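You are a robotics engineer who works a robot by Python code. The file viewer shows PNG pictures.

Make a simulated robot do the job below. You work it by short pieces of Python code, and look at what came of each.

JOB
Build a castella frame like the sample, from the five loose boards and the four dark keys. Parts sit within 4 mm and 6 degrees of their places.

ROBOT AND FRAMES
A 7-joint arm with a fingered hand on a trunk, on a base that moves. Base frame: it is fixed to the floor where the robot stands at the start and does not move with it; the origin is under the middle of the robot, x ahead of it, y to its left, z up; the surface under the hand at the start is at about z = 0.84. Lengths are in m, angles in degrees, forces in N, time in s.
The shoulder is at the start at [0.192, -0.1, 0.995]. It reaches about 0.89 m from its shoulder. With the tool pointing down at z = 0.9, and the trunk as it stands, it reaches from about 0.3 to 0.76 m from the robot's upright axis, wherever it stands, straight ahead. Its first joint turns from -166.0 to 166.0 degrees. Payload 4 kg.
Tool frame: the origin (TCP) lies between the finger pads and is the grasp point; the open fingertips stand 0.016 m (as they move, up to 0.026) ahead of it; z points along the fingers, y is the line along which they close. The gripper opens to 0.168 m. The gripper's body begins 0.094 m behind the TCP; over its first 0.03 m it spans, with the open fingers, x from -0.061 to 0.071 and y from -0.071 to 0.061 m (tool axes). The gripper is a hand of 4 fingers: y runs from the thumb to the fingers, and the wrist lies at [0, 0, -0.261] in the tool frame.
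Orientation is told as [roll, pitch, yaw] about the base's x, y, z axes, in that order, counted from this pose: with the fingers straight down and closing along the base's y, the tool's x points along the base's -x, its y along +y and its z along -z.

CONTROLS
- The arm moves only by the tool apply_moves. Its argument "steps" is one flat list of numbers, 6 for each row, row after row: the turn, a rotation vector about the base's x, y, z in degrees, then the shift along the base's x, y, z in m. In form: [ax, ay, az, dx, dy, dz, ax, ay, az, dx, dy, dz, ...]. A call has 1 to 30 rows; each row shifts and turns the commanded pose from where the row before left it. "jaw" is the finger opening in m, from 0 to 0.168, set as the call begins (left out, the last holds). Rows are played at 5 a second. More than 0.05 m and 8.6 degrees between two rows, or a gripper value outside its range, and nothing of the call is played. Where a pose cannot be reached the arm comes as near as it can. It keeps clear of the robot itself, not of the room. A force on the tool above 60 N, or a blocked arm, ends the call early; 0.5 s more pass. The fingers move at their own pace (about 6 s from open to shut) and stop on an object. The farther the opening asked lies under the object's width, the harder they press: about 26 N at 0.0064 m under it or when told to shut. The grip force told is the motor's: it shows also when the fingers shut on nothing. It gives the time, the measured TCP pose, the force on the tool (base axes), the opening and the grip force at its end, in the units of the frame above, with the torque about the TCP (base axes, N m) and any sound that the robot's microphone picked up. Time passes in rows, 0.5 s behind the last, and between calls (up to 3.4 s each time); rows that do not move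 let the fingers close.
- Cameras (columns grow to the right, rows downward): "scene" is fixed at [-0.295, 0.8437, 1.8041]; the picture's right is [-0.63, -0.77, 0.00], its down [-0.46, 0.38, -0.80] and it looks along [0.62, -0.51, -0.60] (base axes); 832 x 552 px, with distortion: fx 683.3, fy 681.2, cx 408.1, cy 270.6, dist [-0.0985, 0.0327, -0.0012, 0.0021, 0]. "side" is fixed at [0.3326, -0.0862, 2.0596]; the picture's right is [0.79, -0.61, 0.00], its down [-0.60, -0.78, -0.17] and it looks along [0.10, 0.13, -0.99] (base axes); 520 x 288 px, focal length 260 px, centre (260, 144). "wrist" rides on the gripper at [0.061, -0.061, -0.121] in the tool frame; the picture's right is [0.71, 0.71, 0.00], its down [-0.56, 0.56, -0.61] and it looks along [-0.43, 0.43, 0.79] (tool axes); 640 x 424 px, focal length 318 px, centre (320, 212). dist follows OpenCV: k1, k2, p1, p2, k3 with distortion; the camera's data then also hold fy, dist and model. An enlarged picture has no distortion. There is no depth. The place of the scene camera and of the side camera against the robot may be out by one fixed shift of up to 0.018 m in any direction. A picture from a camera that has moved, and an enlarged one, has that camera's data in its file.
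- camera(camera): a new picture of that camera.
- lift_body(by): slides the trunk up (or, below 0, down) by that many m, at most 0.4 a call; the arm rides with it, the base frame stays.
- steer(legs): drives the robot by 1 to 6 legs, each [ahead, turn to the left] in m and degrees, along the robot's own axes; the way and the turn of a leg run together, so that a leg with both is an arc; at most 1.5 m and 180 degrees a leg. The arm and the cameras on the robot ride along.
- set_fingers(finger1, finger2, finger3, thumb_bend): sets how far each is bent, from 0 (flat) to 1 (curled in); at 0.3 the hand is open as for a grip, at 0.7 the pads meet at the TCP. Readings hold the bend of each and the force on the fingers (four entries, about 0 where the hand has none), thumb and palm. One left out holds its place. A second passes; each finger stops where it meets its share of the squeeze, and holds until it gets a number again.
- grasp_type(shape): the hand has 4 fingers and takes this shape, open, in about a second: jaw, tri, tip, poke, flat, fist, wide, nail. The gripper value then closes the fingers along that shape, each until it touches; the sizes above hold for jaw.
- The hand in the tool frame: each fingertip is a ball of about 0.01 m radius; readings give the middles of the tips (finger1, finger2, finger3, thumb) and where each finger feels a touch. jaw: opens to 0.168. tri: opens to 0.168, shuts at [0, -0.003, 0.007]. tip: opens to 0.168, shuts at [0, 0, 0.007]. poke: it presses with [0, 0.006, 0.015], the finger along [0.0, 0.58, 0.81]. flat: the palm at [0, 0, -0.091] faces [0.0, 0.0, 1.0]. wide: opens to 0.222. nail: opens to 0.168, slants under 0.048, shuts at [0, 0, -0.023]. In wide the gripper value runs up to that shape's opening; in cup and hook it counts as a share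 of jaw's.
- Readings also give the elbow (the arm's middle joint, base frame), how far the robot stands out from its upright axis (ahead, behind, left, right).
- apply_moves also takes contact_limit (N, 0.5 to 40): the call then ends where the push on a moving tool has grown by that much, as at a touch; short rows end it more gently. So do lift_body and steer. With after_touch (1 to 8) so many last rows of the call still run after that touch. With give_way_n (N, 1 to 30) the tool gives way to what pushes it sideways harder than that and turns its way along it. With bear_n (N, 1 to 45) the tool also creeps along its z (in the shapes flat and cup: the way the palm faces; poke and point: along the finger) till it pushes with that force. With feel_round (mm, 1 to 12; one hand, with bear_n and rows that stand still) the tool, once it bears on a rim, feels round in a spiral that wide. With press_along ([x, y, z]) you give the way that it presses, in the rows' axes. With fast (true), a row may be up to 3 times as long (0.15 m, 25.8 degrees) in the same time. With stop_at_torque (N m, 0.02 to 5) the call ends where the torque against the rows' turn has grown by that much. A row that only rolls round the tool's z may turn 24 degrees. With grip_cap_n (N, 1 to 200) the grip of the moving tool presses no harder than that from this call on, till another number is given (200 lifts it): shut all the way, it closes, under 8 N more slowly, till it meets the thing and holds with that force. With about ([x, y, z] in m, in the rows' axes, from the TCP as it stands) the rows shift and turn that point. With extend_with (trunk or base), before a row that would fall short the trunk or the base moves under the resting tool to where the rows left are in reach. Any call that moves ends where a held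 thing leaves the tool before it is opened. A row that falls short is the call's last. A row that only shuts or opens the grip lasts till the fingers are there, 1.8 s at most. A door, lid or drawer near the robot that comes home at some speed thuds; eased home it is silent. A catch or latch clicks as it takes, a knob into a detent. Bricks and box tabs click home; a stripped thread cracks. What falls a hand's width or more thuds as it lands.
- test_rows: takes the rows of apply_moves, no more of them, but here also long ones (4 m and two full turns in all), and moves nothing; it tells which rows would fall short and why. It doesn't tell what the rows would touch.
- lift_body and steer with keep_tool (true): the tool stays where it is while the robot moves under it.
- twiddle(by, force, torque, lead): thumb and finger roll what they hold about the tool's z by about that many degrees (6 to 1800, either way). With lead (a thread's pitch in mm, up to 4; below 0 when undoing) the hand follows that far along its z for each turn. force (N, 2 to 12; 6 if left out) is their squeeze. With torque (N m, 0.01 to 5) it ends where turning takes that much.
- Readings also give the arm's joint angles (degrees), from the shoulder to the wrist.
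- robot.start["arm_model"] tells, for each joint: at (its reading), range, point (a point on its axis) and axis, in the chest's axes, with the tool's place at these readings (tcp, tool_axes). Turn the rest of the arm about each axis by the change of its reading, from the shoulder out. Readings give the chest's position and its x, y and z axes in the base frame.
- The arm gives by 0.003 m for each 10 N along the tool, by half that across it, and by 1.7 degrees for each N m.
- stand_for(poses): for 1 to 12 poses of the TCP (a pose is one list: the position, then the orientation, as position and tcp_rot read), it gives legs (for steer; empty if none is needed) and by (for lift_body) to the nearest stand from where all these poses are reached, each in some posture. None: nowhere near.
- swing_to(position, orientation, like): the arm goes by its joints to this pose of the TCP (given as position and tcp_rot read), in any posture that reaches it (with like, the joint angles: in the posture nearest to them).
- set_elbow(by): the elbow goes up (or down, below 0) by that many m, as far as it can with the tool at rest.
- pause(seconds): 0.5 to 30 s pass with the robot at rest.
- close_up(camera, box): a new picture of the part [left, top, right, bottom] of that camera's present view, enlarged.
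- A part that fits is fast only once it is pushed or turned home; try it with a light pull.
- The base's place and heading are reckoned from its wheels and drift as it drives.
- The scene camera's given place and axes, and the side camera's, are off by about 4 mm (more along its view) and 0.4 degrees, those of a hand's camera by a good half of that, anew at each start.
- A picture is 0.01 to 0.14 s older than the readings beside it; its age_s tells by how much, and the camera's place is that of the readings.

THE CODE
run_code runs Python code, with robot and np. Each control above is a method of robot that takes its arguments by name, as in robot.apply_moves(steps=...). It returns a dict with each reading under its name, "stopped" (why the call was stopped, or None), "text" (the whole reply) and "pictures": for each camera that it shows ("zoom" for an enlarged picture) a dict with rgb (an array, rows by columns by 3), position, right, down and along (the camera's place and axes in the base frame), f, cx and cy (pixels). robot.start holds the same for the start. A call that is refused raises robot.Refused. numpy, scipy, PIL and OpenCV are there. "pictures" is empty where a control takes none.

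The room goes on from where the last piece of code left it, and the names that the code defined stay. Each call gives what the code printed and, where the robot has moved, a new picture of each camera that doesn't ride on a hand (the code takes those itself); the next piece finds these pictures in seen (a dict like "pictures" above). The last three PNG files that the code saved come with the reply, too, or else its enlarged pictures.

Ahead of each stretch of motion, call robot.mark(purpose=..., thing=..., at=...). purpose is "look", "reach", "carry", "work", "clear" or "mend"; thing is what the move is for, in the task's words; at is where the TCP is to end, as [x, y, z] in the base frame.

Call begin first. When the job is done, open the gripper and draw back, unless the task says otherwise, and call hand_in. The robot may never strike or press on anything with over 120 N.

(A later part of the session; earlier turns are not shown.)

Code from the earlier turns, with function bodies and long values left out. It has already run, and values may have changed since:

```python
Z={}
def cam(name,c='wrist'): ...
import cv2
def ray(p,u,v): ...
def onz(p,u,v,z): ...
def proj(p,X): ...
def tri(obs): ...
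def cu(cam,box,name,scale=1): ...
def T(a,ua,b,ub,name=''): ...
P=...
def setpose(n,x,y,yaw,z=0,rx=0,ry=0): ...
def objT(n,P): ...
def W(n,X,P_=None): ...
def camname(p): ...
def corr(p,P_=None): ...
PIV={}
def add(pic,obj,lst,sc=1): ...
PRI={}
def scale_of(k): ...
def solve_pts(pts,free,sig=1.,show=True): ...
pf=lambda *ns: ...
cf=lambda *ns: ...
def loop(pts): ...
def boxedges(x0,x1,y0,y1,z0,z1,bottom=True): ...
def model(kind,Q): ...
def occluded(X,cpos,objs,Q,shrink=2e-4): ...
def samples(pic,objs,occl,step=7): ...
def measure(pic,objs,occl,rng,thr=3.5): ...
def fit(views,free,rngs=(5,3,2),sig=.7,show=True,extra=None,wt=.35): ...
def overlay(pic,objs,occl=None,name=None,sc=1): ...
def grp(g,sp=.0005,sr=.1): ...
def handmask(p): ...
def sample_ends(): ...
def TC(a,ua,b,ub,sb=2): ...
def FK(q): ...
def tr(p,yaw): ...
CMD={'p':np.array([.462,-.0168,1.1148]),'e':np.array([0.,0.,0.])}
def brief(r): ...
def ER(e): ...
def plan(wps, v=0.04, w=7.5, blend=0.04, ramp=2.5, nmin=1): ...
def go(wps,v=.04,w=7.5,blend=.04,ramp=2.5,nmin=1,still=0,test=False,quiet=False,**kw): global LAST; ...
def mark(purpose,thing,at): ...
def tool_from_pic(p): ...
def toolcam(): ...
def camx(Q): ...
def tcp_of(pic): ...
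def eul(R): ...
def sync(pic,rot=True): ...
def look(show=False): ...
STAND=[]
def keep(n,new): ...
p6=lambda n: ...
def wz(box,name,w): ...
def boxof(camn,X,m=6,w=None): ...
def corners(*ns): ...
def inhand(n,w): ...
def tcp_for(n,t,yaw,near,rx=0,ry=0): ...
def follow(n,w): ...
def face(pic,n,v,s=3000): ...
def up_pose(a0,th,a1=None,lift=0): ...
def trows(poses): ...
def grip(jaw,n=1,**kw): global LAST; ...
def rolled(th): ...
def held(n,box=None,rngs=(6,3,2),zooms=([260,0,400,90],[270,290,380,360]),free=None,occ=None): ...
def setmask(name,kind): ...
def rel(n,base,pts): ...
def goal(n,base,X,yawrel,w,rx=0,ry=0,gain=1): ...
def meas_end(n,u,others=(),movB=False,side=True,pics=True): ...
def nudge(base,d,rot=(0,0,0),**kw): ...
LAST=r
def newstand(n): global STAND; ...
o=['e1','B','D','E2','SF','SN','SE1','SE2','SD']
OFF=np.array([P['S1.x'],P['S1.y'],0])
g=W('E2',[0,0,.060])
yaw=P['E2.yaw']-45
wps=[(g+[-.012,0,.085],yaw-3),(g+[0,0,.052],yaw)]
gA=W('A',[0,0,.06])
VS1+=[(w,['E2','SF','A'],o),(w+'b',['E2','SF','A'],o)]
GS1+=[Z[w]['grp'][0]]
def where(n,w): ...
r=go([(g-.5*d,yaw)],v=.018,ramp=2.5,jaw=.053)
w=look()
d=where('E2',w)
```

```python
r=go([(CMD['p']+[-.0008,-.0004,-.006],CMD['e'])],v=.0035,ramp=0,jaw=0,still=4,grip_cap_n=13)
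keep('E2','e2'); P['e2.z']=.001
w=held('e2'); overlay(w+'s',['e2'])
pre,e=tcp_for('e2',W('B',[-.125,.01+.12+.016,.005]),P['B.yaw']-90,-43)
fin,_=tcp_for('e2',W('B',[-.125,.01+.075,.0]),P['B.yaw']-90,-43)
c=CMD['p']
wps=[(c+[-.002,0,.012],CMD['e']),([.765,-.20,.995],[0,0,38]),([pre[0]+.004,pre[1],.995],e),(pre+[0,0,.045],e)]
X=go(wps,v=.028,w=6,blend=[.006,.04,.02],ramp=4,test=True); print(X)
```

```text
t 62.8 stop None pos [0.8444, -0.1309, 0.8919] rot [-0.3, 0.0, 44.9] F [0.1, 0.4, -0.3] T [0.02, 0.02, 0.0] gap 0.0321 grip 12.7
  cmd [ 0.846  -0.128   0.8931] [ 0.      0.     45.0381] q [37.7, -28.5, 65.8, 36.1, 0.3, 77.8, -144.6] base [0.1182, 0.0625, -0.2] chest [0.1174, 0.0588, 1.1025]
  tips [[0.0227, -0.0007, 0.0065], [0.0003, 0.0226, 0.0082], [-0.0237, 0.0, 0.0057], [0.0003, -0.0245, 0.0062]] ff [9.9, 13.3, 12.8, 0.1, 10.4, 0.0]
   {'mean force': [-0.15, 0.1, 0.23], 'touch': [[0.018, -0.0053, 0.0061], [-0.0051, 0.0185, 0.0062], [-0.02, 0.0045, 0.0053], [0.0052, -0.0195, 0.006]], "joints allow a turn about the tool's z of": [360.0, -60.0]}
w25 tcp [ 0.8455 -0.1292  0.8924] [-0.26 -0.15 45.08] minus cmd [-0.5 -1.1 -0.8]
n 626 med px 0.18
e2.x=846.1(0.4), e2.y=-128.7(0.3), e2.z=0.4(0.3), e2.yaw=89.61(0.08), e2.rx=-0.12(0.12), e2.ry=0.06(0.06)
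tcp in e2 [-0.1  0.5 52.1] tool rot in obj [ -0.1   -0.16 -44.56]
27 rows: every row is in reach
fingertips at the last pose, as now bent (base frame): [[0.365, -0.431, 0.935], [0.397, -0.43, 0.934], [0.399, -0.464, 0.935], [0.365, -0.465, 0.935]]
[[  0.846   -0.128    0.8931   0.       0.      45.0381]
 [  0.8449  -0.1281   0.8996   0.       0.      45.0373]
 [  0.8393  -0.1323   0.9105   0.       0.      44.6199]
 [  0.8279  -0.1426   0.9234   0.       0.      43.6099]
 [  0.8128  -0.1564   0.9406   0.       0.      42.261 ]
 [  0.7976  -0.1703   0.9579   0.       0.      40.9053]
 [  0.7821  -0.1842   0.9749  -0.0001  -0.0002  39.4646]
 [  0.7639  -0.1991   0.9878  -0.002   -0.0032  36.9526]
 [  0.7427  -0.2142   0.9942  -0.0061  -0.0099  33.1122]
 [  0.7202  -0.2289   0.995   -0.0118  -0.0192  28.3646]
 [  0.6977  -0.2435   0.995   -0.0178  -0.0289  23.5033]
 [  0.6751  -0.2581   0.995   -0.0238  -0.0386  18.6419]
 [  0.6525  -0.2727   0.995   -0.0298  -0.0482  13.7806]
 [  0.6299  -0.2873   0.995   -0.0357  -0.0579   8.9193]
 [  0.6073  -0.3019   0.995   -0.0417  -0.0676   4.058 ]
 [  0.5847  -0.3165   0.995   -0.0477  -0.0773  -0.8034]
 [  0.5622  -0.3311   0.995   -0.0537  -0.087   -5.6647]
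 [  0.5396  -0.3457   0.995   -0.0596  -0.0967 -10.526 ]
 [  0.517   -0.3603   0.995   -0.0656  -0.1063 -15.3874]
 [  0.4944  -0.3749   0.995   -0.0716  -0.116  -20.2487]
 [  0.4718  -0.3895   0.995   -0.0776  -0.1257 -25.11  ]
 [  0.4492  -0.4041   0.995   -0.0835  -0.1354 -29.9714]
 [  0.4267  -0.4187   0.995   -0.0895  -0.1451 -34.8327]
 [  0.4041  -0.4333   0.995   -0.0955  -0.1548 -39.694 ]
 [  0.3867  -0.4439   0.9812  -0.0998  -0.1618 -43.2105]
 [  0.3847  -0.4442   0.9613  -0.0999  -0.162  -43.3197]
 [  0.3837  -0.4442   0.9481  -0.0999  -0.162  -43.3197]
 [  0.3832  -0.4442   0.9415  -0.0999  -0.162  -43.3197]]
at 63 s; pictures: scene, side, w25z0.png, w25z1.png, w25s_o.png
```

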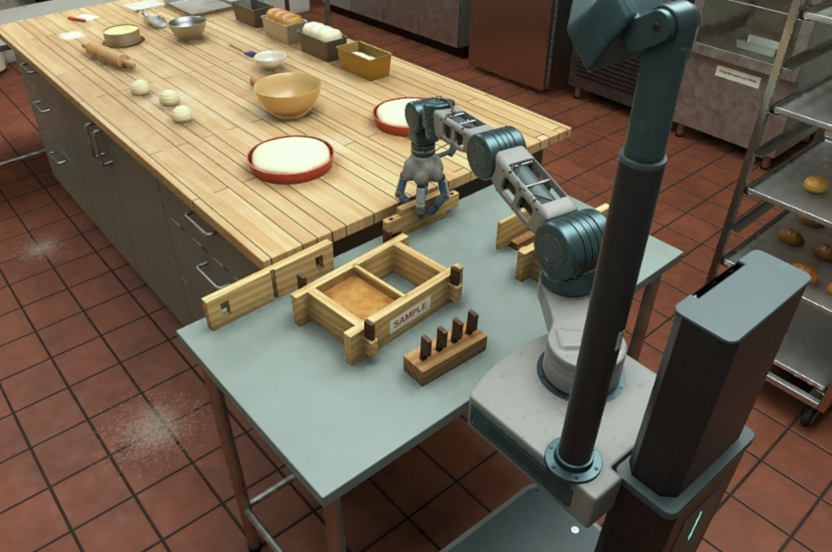

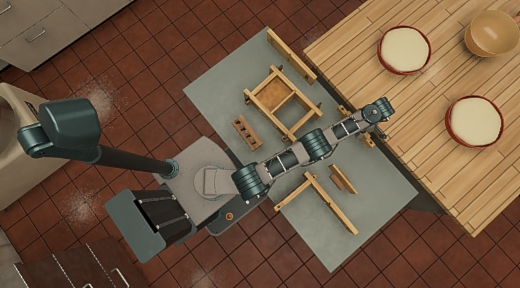

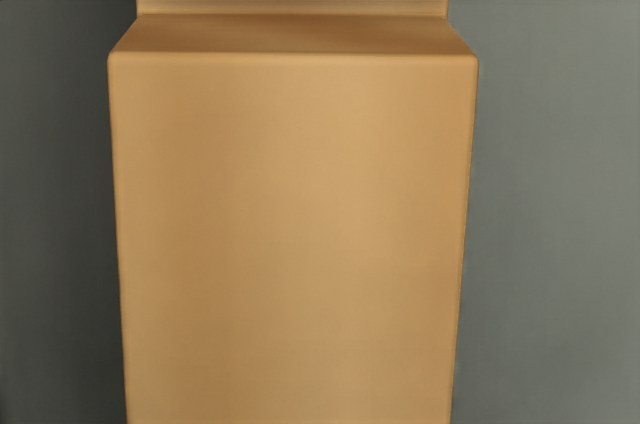

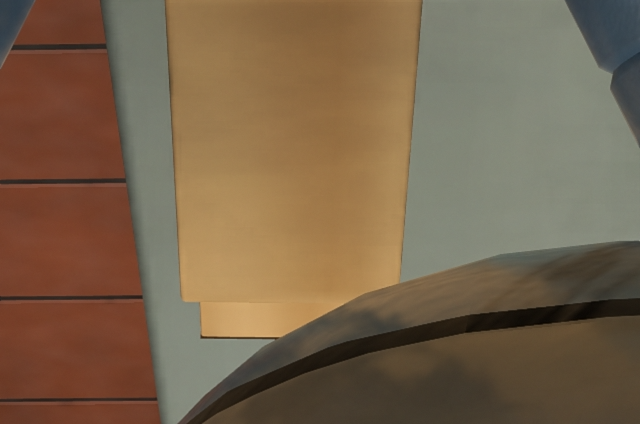

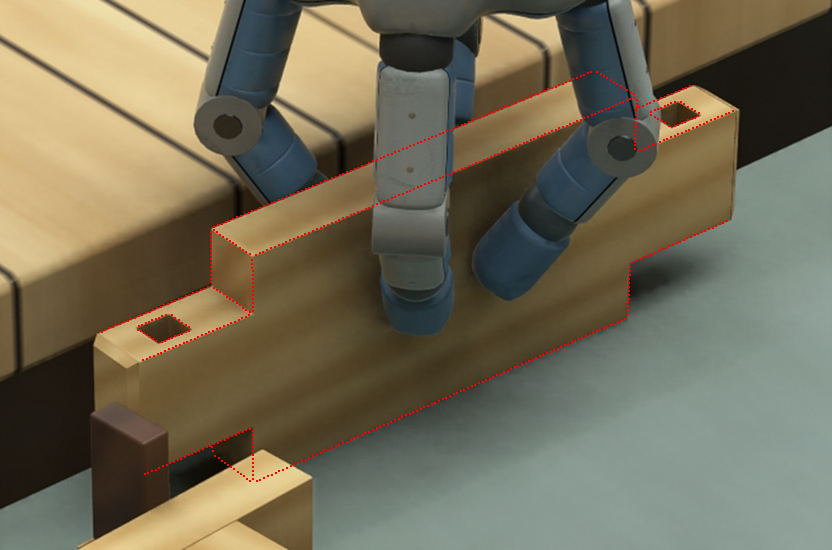

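```python
mark('carry','second end board',fin)
wps=[(c+[-.002,0,.012],CMD['e']),([.765,-.20,.997],[0,0,38]),([pre[0]+.002,pre[1],.997],e),(pre+[0,0,.025],e)]
r=go(wps,v=.028,w=6,blend=[.006,.04,.04],ramp=4)
w=meas_end('e2',-.125,others=['e1'],pics=False)
o=['e2','B','e1']; overlay(w,o,sc=2); overlay(w+'t',o,sc=2); overlay(w+'s',o)
```

```text
t 68.8 stop None pos [0.3817, -0.4484, 0.9213] rot [-0.3, -0.3, -43.1] F [0.1, 0.3, -1.2] T [0.02, 0.04, -0.01] gap 0.0322 grip 12.6
  cmd [ 0.3832 -0.4442  0.9215] [ -0.0999  -0.162  -43.3197] q [100.1, -44.7, 29.0, 95.8, 0.1, 54.8, -102.4] base [0.1182, 0.0625, -0.2] chest [0.1175, 0.0587, 1.1034]
  tips [[0.0227, -0.0007, 0.0065], [0.0003, 0.0226, 0.0082], [-0.0237, 0.0, 0.0057], [0.0003, -0.0245, 0.0062]] ff [9.8, 12.9, 12.7, 0.0, 9.9, 0.1]
   {'touch': [[0.0189, -0.0047, 0.0067], [-0.0055, 0.0191, 0.0072], [-0.0193, 0.0046, 0.0053], [0.005, -0.019, 0.0058]], "joints allow a turn about the tool's z of": [290.0, -70.0]}
w26 tcp [ 0.3831 -0.4452  0.9205] [ -0.23  -0.46 -43.3 ] minus cmd [-0.1 -1.  -1. ]
n 1164 med px 0.18
e2.x=383.0(0.3), e2.y=-446.9(0.4), e2.z=28.6(0.2), e2.yaw=1.13(0.06), e2.rx=-0.27(0.26), e2.ry=0.62(0.08)
tcp in e2 [ 0.   0.5 52.5] tool rot in obj [  0.38  -0.78 -44.58]
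e2 in B [[-127.2, 26.0, 67.3], [-127.1, 71.0, 67.8], [-127.0, 221.5, 29.4]] rot [ -0.27   0.62 -90.11]
tcp-cmd [ 0.3 -1.9 -1. ]
at 69 s; pictures: scene, side, w26_o.png, w26t_o.png, w26s_o.png
```

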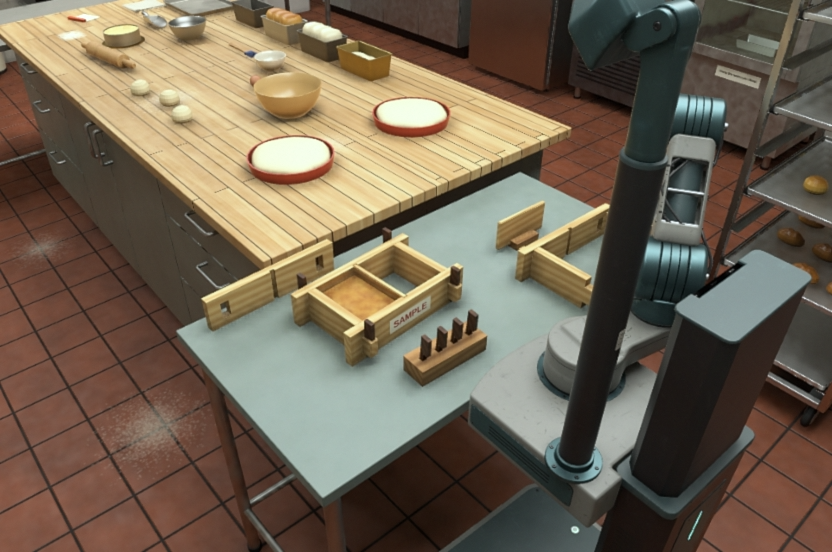

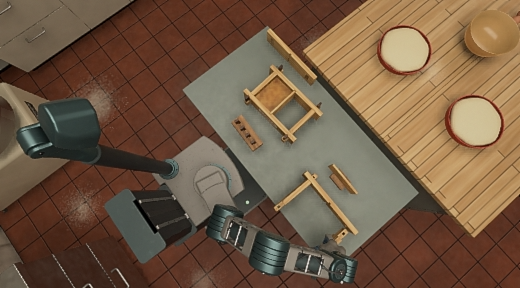

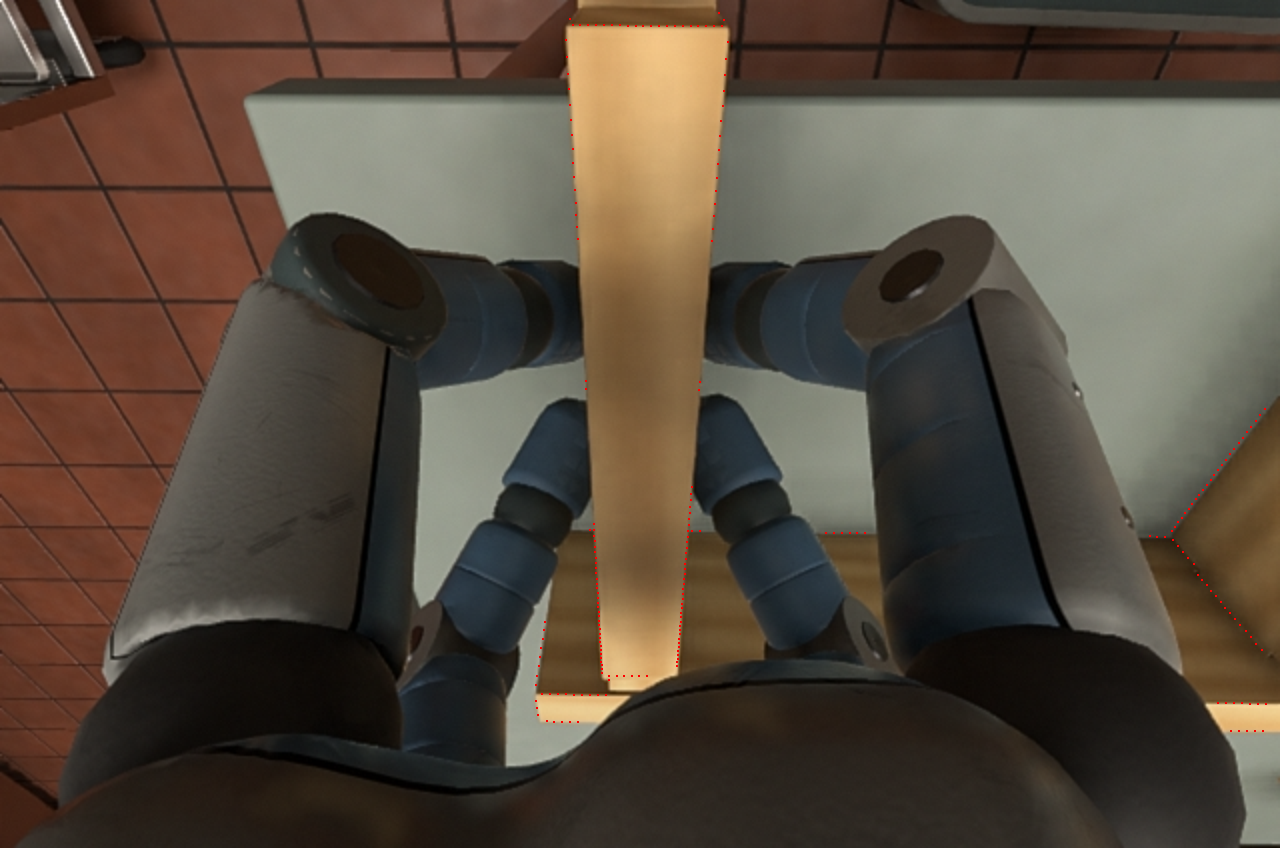

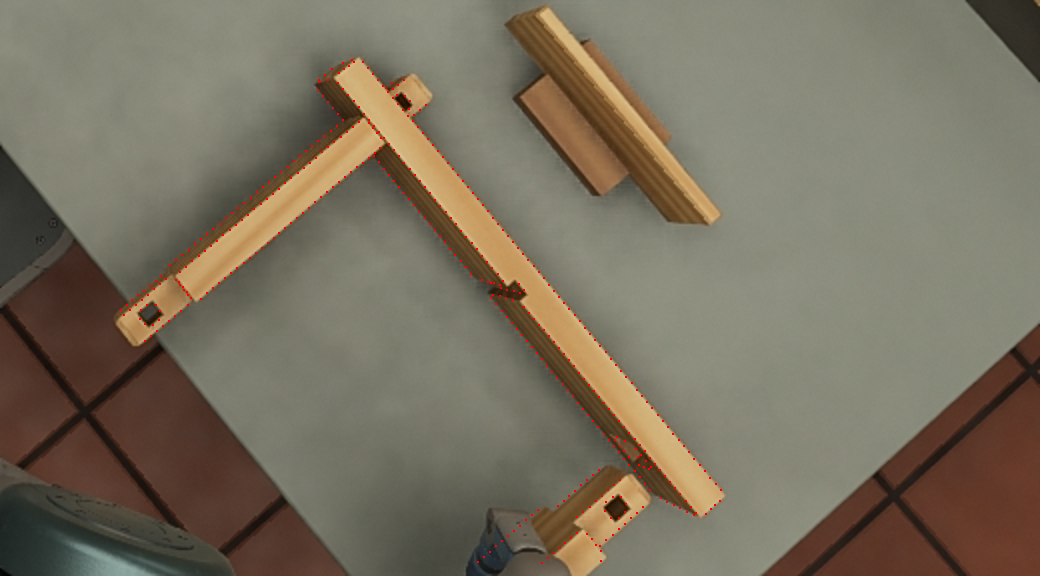

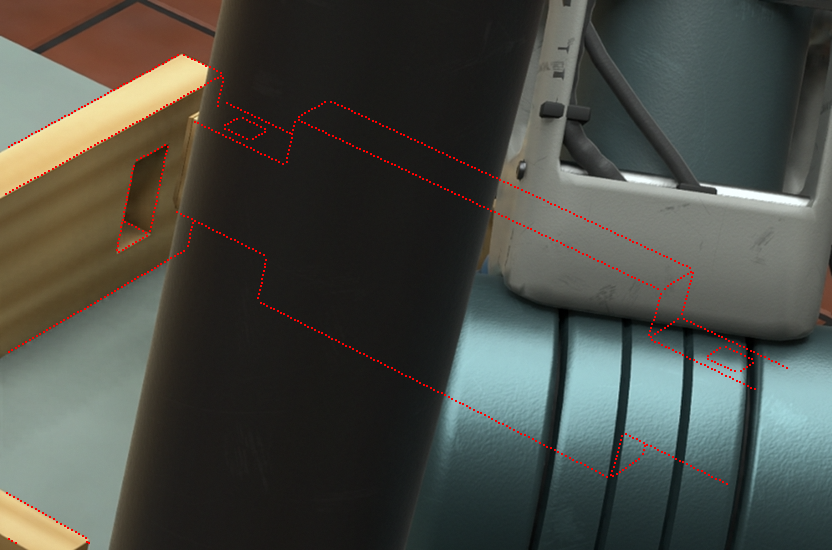

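```python
pz=Z[w+'s']; MAST=(np.array([[220+114,-550],[106-114,1100],[3000,1100],[3000,-550]])-[pz['cx'],pz['cy']])/pz['f']
def mastmask(name):
    p=Z[name]; m=np.zeros(p['rgb'].shape[:2],np.uint8); cv2.fillPoly(m,[np.round(MAST*p['f']+[p['cx'],p['cy']]).astype(np.int32)],1); p['mask']=m>0
def meas_e2(movB=False,w=None):
    n='e2';u=-.125; w=look(); follow(n,w); o=[n,'B','e1']
    wz([260,0,400,90],w+'a',w); wz([250,270,390,385],w+'b',w); wz([530,170,640,400],w+'c',w)
    for k in('','a','b','c'): setmask(w+k,'board')
    cu('scene',boxof('scene',corners('B','e1')),w+'s'); cu('scene',boxof('scene',W('B',[[u+.04,-.03,0],[u-.04,-.01,.08],[u,.06,0]]),3),w+'m')
    mastmask(w+'s');mastmask(w+'m')
    cu('side',boxof('side',corners('B','e1',n),4),w+'t',2); cu('side',[315,215,375,263],w+'u',2)
    vs=[(w+k,o,o) for k in('','a','b','c','s','m','t','u')]
    PRI[n+'.rx']=(P[n+'.rx'],.25)
    fit(vs,p6(n)+cf(Z[w]['grp'][0])+(pf('B','e1') if movB else []),rngs=(7,4,2),sig=1.,show=[n,'B','e1'])
    inhand(n,w); rel(n,'B',[[.12,0,.04],[.075,0,.04],[-.075,0,0]]); print('tcp-cmd',np.round((tcp_of(w)[0]-CMD['p'])*1000,1))
    if movB: rel('e1','B',[[.075,0,.04],[-.12,0,.04]])
    overlay(w+'b',o);overlay(w+'m',o);overlay(w+'u',o,sc=2)
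    return w
p,e=goal('e2','B',[-.1255,.12+.0155,.0008],-90,w); print(p-CMD['p'],e-CMD['e'])
r=go([(p+[-.004,0,.005],e),(p,e)],v=.01,ramp=3,blend=.003,still=1)
w=meas_e2()
```

```text
[ 0.0103  0.0016 -0.0278] [ 0.6335 -0.2532  0.0996]
t 70.7 stop None pos [0.3907, -0.4458, 0.8937] rot [0.4, -0.4, -43.2] F [-0.4, -0.7, -1.9] T [0.0, 0.04, -0.01] gap 0.0322 grip 12.8
  cmd [ 0.3936 -0.4426  0.8937] [  0.5335  -0.4152 -43.2201] q [99.3, -44.5, 32.2, 96.6, -0.7, 50.9, -101.3] base [0.1182, 0.0625, -0.2] chest [0.1173, 0.0586, 1.1034]
  tips [[0.0227, -0.0007, 0.0065], [0.0003, 0.0226, 0.0082], [-0.0237, 0.0, 0.0057], [0.0003, -0.0245, 0.0062]] ff [9.9, 12.9, 12.9, 0.1, 10.0, 0.0]
   {'touch': [[0.0191, -0.0047, 0.006], [-0.0055, 0.0182, 0.007], [-0.0195, 0.0048, 0.0064], [0.005, -0.0191, 0.0062]], "joints allow a turn about the tool's z of": [290.0, -70.0]}
w27 tcp [ 0.394  -0.4431  0.8935] [  0.28  -0.41 -43.27] minus cmd [ 0.4 -0.4 -0.2]
n 1651 med px 0.19
e2.x=393.2(0.3), e2.y=-443.7(0.3), e2.z=1.7(0.3), e2.yaw=1.30(0.06), e2.rx=0.20(0.17), e2.ry=0.37(0.11)
tcp in e2 [-0.   0.6 52.2] tool rot in obj [  0.32  -0.82 -44.61]
e2 in B [[-124.2, 15.9, 40.9], [-124.3, 60.9, 41.2], [-124.3, 211.2, 2.1]] rot [  0.2    0.37 -89.94]
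tcp-cmd [-0.1 -0.7 -0.4]
at 71 s; pictures: scene, side, w27b_o.png, w27m_o.png, w27u_o.png
```

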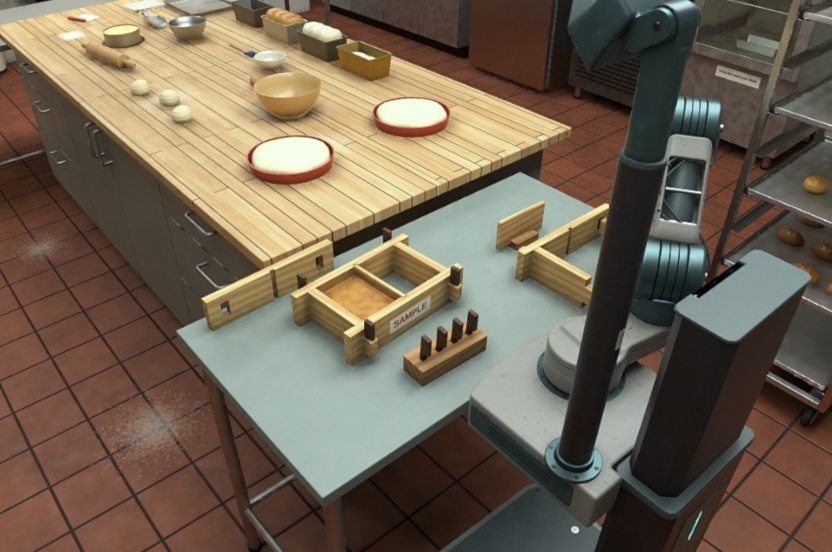

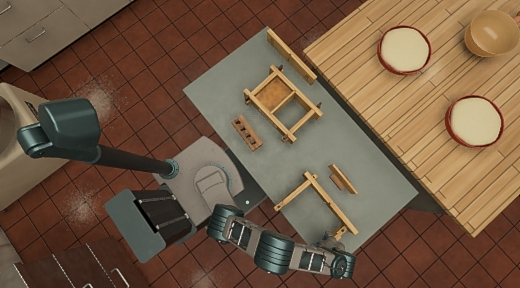

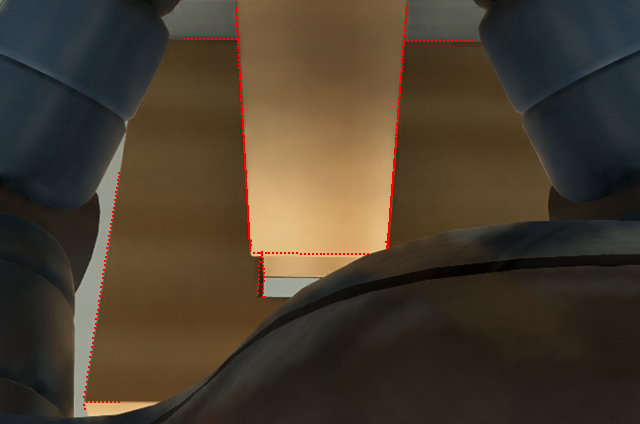

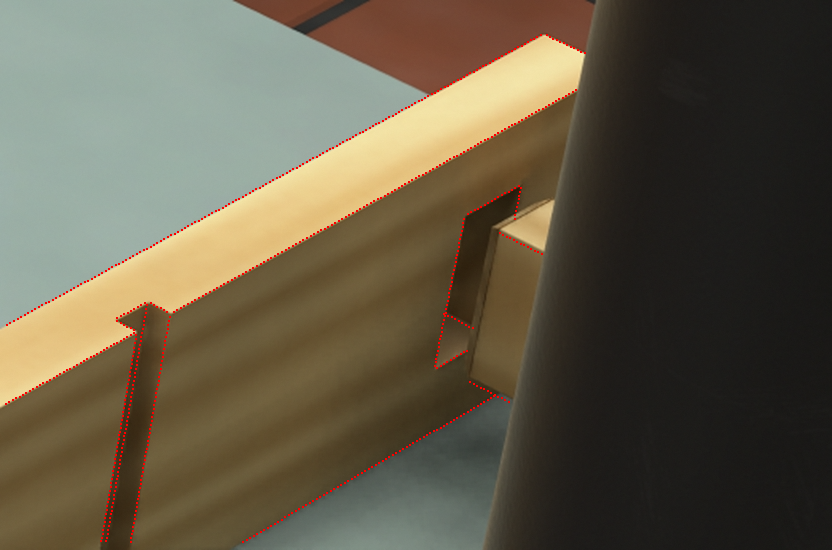

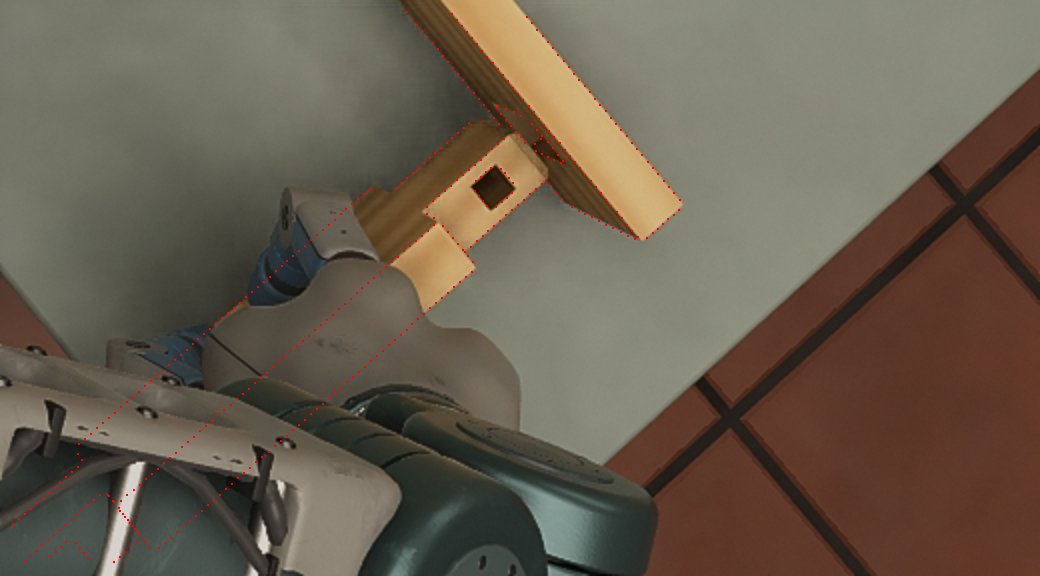

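```python
r=nudge('B',[-.7,-5.5,-1.1])
w=meas_e2()
```

```text
t 71.9 stop None pos [0.3968, -0.4455, 0.8918] rot [0.3, -0.5, -43.2] F [-0.5, 0.2, -1.0] T [0.0, -0.02, -0.04] gap 0.0323 grip 13.1
  cmd [ 0.3991 -0.4432  0.8926] [  0.5335  -0.4152 -43.2201] q [98.8, -44.3, 32.7, 96.2, -0.6, 50.7, -100.9] base [0.1182, 0.0625, -0.2] chest [0.1173, 0.0587, 1.1034]
  tips [[0.0225, -0.0001, 0.0053], [0.0003, 0.0226, 0.0082], [-0.0237, 0.0, 0.0057], [0.0003, -0.0245, 0.0062]] ff [9.5, 13.2, 13.1, 0.0, 9.6, 0.0]
   {'touch': [[0.0193, -0.0051, 0.0062], [-0.0055, 0.0179, 0.0071], [-0.0197, 0.005, 0.0061], [0.0054, -0.0194, 0.0061]], "joints allow a turn about the tool's z of": [290.0, -70.0]}
w28 tcp [ 0.3971 -0.4436  0.8912] [  0.3   -0.44 -43.18] minus cmd [-2.  -0.4 -1.4]
n 1597 med px 0.17
e2.x=397.8(0.3), e2.y=-443.8(0.3), e2.z=0.1(0.2), e2.yaw=1.38(0.07), e2.rx=0.29(0.17), e2.ry=-0.05(0.11)
tcp in e2 [-0.1  0.5 52. ] tool rot in obj [  0.07  -0.68 -44.58]
e2 in B [[-124.3, 11.6, 40.2], [-124.4, 56.6, 40.1], [-124.5, 206.6, -0.0]] rot [  0.29  -0.05 -89.86]
tcp-cmd [-1.5 -0.3 -1.1]
at 72 s; pictures: scene, side, w28b_o.png, w28m_o.png, w28u_o.png
```

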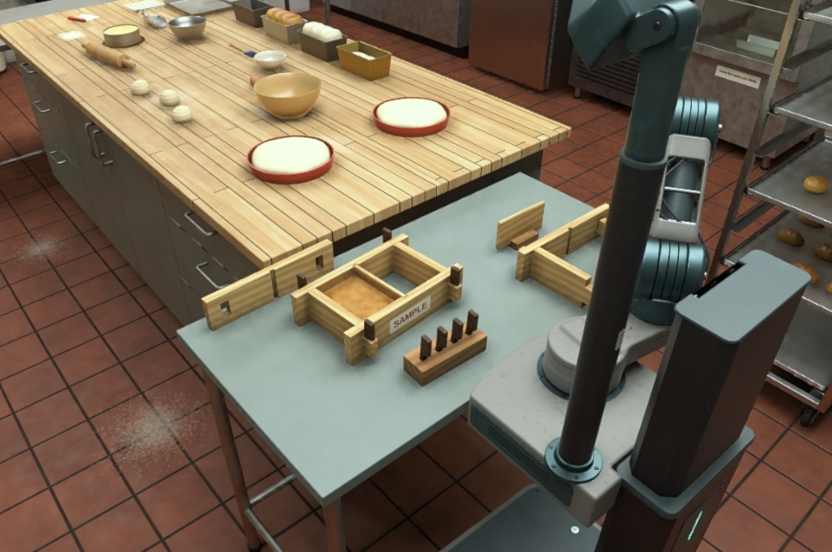

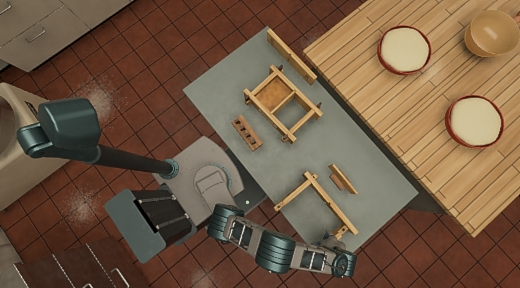

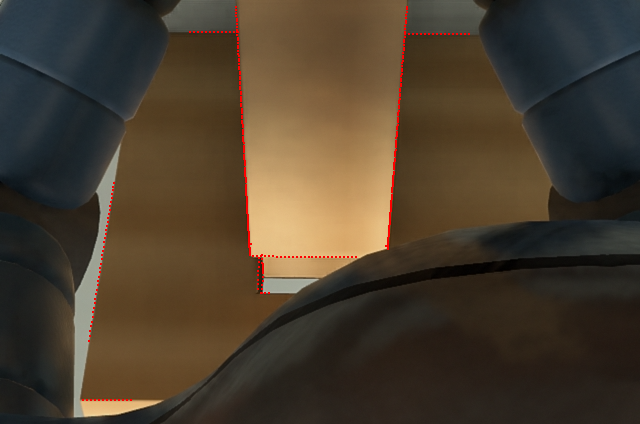

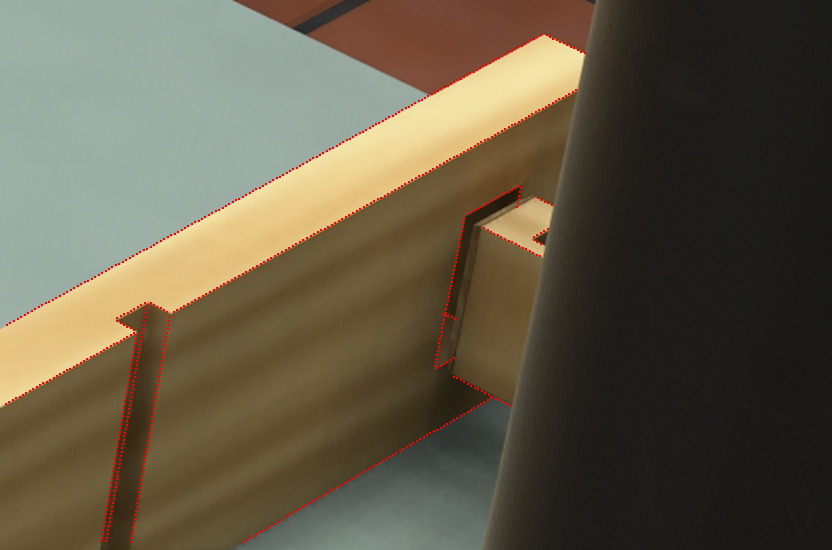

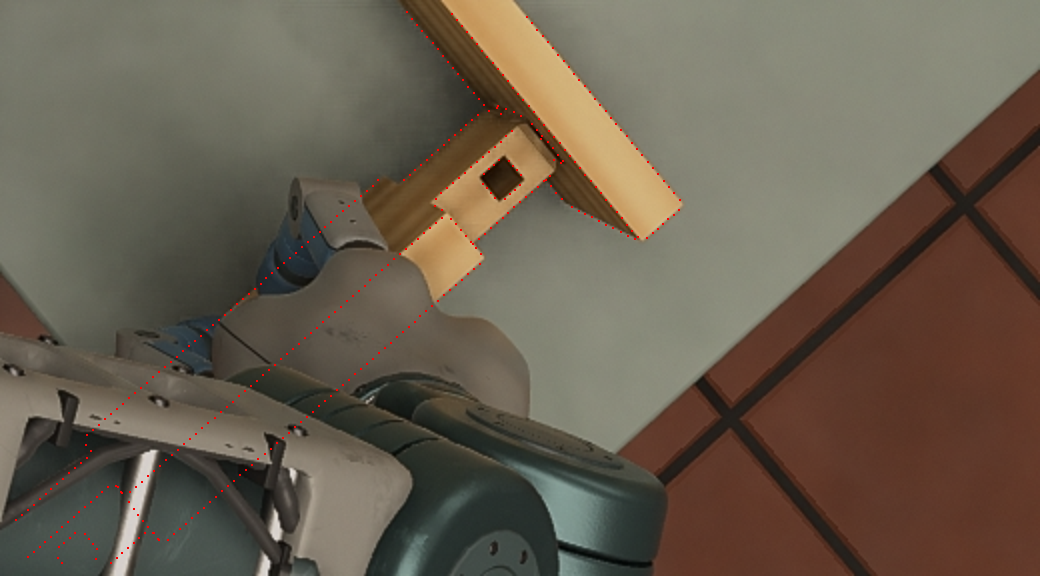

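```python
Rb,_=objT('B',P)
r=go([(CMD['p']+Rb@[-.0008,-.0016,0.0001],CMD['e']),(CMD['p']+Rb@[-.0008,-.011,0.0001],CMD['e'])],v=.0019,ramp=0,blend=.0005)
w=meas_e2(True)
```

```text
t 73.8 stop None pos [0.4093, -0.4466, 0.8935] rot [0.3, -0.4, -43.1] F [-0.3, -0.4, -1.1] T [-0.04, 0.03, 0.0] gap 0.0308 grip 12.9
  cmd [ 0.4101 -0.4438  0.8927] [  0.5335  -0.4152 -43.2201] q [97.3, -43.7, 33.6, 94.6, -0.6, 51.5, -100.2] base [0.1182, 0.0625, -0.2] chest [0.1174, 0.0587, 1.1034]
  tips [[0.0236, 0.0, 0.0071], [0.0003, 0.0226, 0.0082], [-0.0237, 0.0, 0.0057], [0.0003, -0.0245, 0.0062]] ff [9.7, 13.5, 13.0, 0.0, 10.3, 0.0]
   {'touch': [[0.0188, -0.005, 0.006], [-0.0053, 0.0173, 0.0072], [-0.0188, 0.0058, 0.0058], [0.0049, -0.0198, 0.0065]], "joints allow a turn about the tool's z of": [290.0, -70.0]}
w29 tcp [ 0.4088 -0.4445  0.8931] [  0.34  -0.39 -43.29] minus cmd [-1.3 -0.7  0.4]
n 1595 med px 0.15
e2.x=408.9(0.3), e2.y=-444.5(0.3), e2.z=0.7(0.2), e2.yaw=1.31(0.07), e2.rx=0.37(0.18), e2.ry=0.00(0.11), B.x=526.7(0.1), B.y=-316.9(0.1), B.yaw=91.38(0.04), e1.x=437.8(0.3), e1.y=-193.5(0.2), e1.yaw=1.27(0.21)
tcp in e2 [-0.2  0.4 52.3] tool rot in obj [ -0.01  -0.64 -44.56]
e2 in B [[-125.1, 0.9, 40.7], [-125.1, 45.9, 40.7], [-124.6, 195.9, 0.7]] rot [  0.37   0.   -90.06]
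tcp-cmd [-1.4 -0.7 -0.3]
e1 in B [[125.4, 10.9, 40.0], [125.7, 205.9, 40.0]] rot [  0.    0.  -90.1]
at 74 s; pictures: scene, side, w29b_o.png, w29m_o.png, w29u_o.png
```

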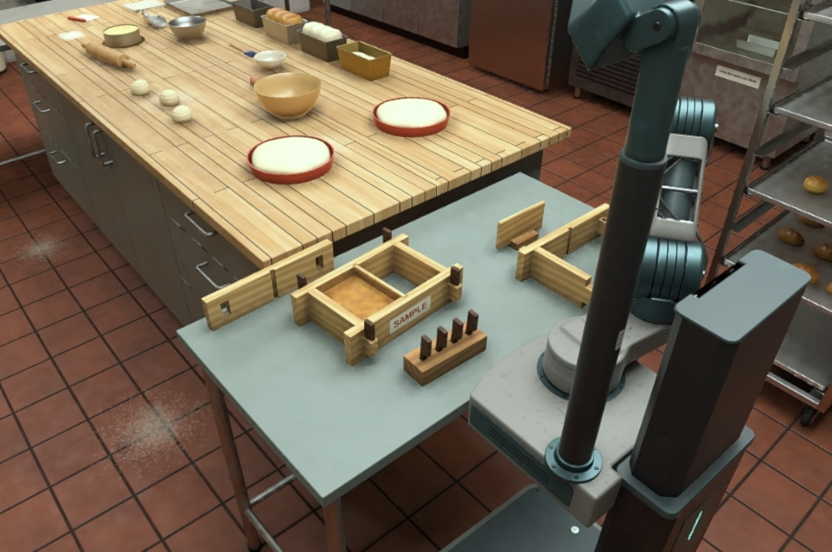

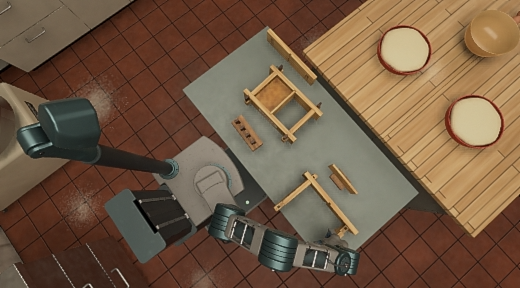

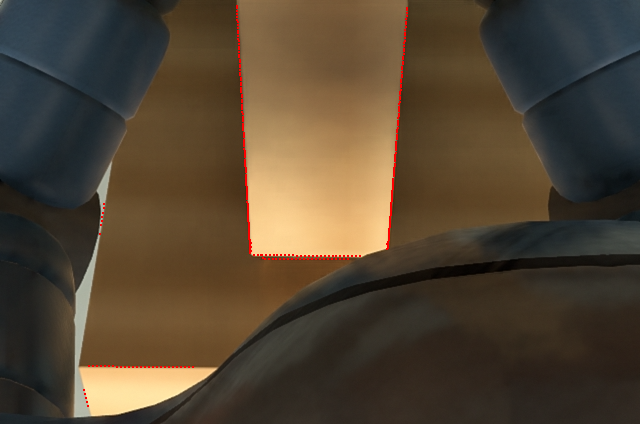

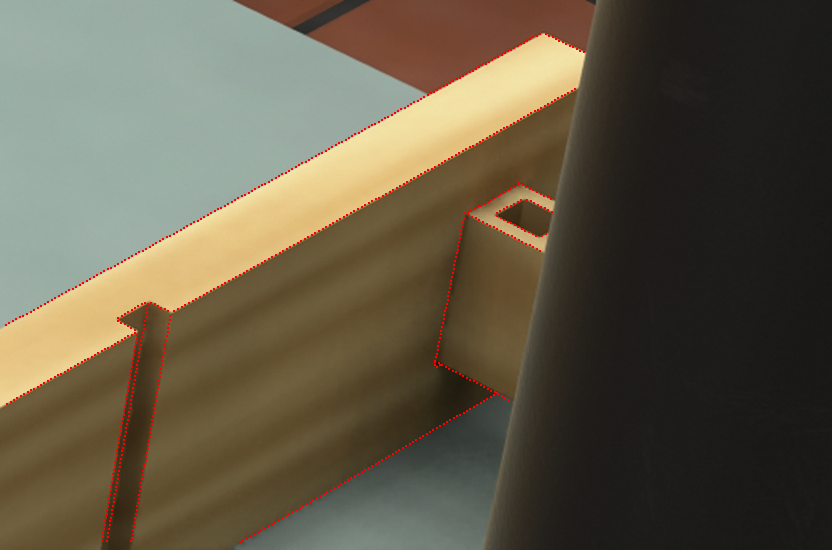

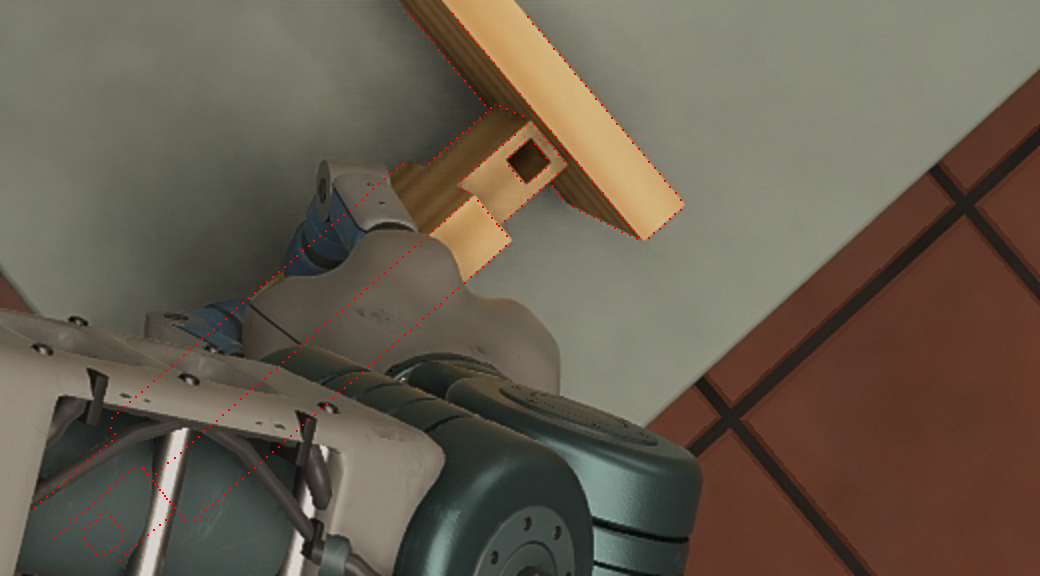

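```python
mark('work','second end board',fin)
Rb,_=objT('B',P)
r=go([(CMD['p']+Rb@[0,-.002,-.0004],CMD['e']),(CMD['p']+Rb@[0,-.022,-.0004],CMD['e'])],v=.0028,ramp=0,blend=.0005)
w=meas_e2(True)
```

```text
t 75.9 stop None pos [0.4309, -0.4456, 0.8913] rot [0.4, -0.5, -43.2] F [-1.4, -0.3, 2.5] T [-0.04, 0.04, 0.03] gap 0.0321 grip 13.1
  cmd [ 0.4321 -0.4432  0.8923] [  0.5335  -0.4152 -43.2201] q [94.6, -42.8, 35.2, 92.0, -0.6, 52.4, -98.3] base [0.1182, 0.0625, -0.2] chest [0.1171, 0.0588, 1.1034]
  tips [[0.0236, 0.0, 0.0071], [0.0003, 0.0226, 0.0082], [-0.0237, 0.0, 0.0057], [0.0003, -0.0245, 0.0062]] ff [9.4, 14.6, 14.6, 0.1, 9.9, 0.1]
   {'touch': [[0.0184, -0.0056, 0.0061], [-0.0053, 0.0179, 0.0068], [-0.0187, 0.005, 0.0056], [0.0052, -0.0188, 0.0062]], "joints allow a turn about the tool's z of": [280.0, -70.0]}
w30 tcp [ 0.4316 -0.4442  0.8921] [  0.41  -0.52 -43.29] minus cmd [-0.5 -1.  -0.2]
n 1575 med px 0.15
e2.x=431.8(0.2), e2.y=-443.9(0.3), e2.z=0.3(0.2), e2.yaw=1.29(0.07), e2.rx=0.23(0.19), e2.ry=0.01(0.11), B.x=526.9(0.1), B.y=-317.2(0.2), B.yaw=91.48(0.04), e1.x=437.9(0.3), e1.y=-193.7(0.2), e1.yaw=1.17(0.20)
tcp in e2 [ 0.   0.3 51.9] tool rot in obj [  0.19  -0.66 -44.51]
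e2 in B [[-124.8, -21.7, 40.2], [-124.7, 23.3, 40.3], [-124.0, 173.3, 0.3]] rot [  0.23   0.01 -90.19]
tcp-cmd [-0.3 -0.6 -0.7]
e1 in B [[125.4, 10.7, 40.0], [126.4, 205.7, 40.0]] rot [  0.     0.   -90.31]
at 76 s; pictures: scene, side, w30b_o.png, w30m_o.png, w30u_o.png
```

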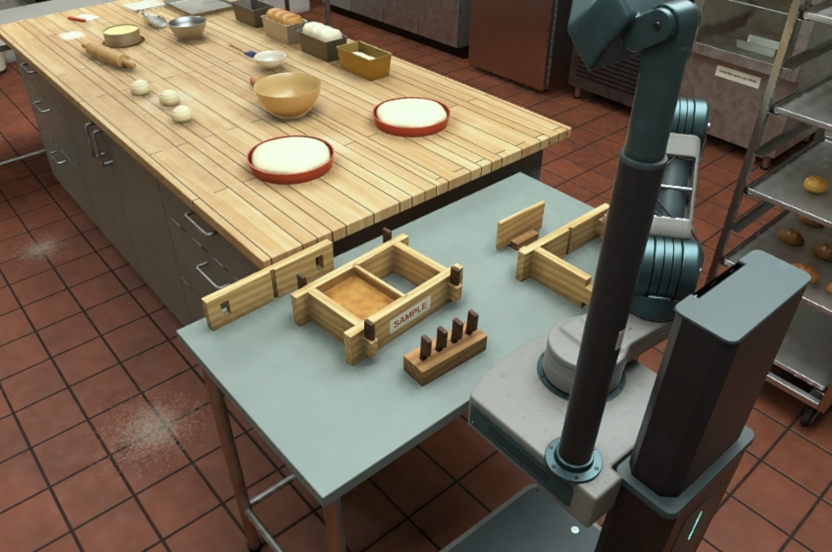

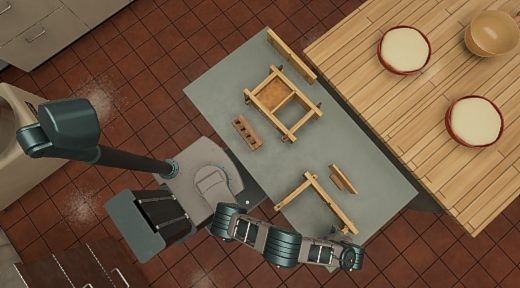

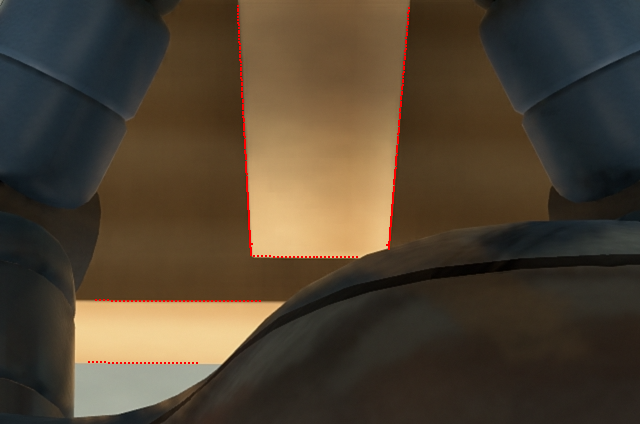

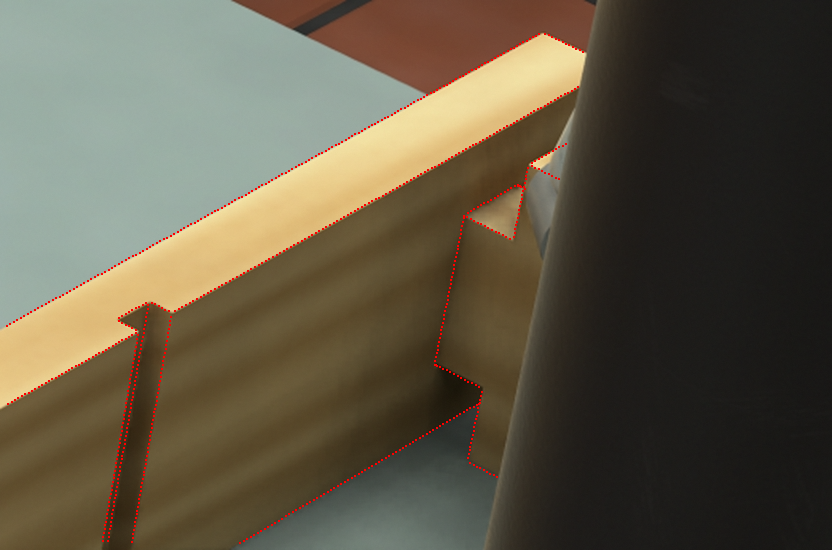

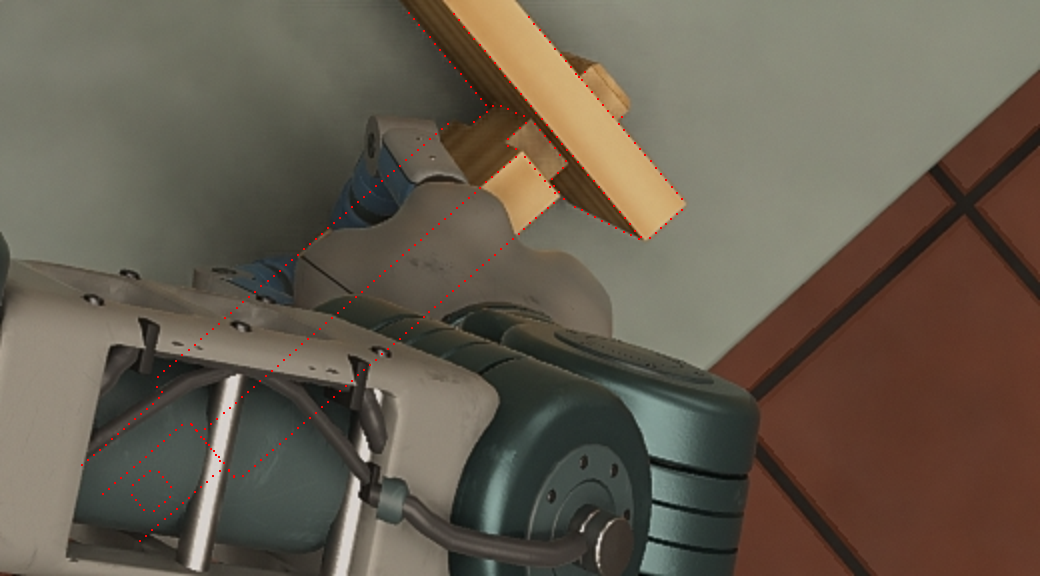

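```python
Rb,_=objT('B',P)
r=go([(CMD['p']+Rb@[0,-.002,.0004],CMD['e']),(CMD['p']+Rb@[-.0001,-.0134,.0004],CMD['e'])],v=.0025,ramp=0,blend=.0005)
w=meas_e2(True)
```

```text
t 77.7 stop None pos [0.4434, -0.4464, 0.8934] rot [0.4, -0.4, -43.2] F [0.4, -0.4, 0.5] T [0.0, 0.03, 0.03] gap 0.0316 grip 13.0
  cmd [ 0.4455 -0.443   0.8927] [  0.5335  -0.4152 -43.2201] q [93.1, -42.1, 36.1, 90.3, -0.6, 53.2, -97.5] base [0.1182, 0.0625, -0.2] chest [0.1173, 0.0587, 1.1034]
  tips [[0.0236, 0.0, 0.0071], [0.0003, 0.0226, 0.0082], [-0.0237, 0.0, 0.0057], [0.0003, -0.0245, 0.0062]] ff [9.1, 14.6, 13.7, 0.0, 9.7, 0.1]
   {'touch': [[0.019, -0.0053, 0.0062], [-0.0058, 0.0172, 0.007], [-0.0186, 0.0049, 0.0054], [0.005, -0.0189, 0.0068]], "joints allow a turn about the tool's z of": [280.0, -80.0]}
w31 tcp [ 0.445  -0.443   0.8916] [  0.39  -0.45 -43.23] minus cmd [-0.5 -0.  -1.1]
n 1564 med px 0.18
e2.x=444.6(0.2), e2.y=-443.8(0.3), e2.z=0.3(0.2), e2.yaw=1.23(0.07), e2.rx=0.18(0.18), e2.ry=0.12(0.11), B.x=527.0(0.1), B.y=-317.2(0.2), B.yaw=91.54(0.04), e1.x=437.8(0.3), e1.y=-193.6(0.2), e1.yaw=1.17(0.20)
tcp in e2 [ 0.1  0.3 52. ] tool rot in obj [  0.29  -0.7  -44.48]
e2 in B [[-125.1, -34.3, 40.0], [-124.9, 10.7, 40.1], [-123.9, 160.8, 0.5]] rot [  0.18   0.12 -90.31]
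tcp-cmd [-0.7 -0.7 -1. ]
e1 in B [[125.4, 10.8, 40.0], [126.7, 205.8, 40.0]] rot [  0.     0.   -90.37]
at 78 s; pictures: scene, side, w31b_o.png, w31m_o.png, w31u_o.png
```

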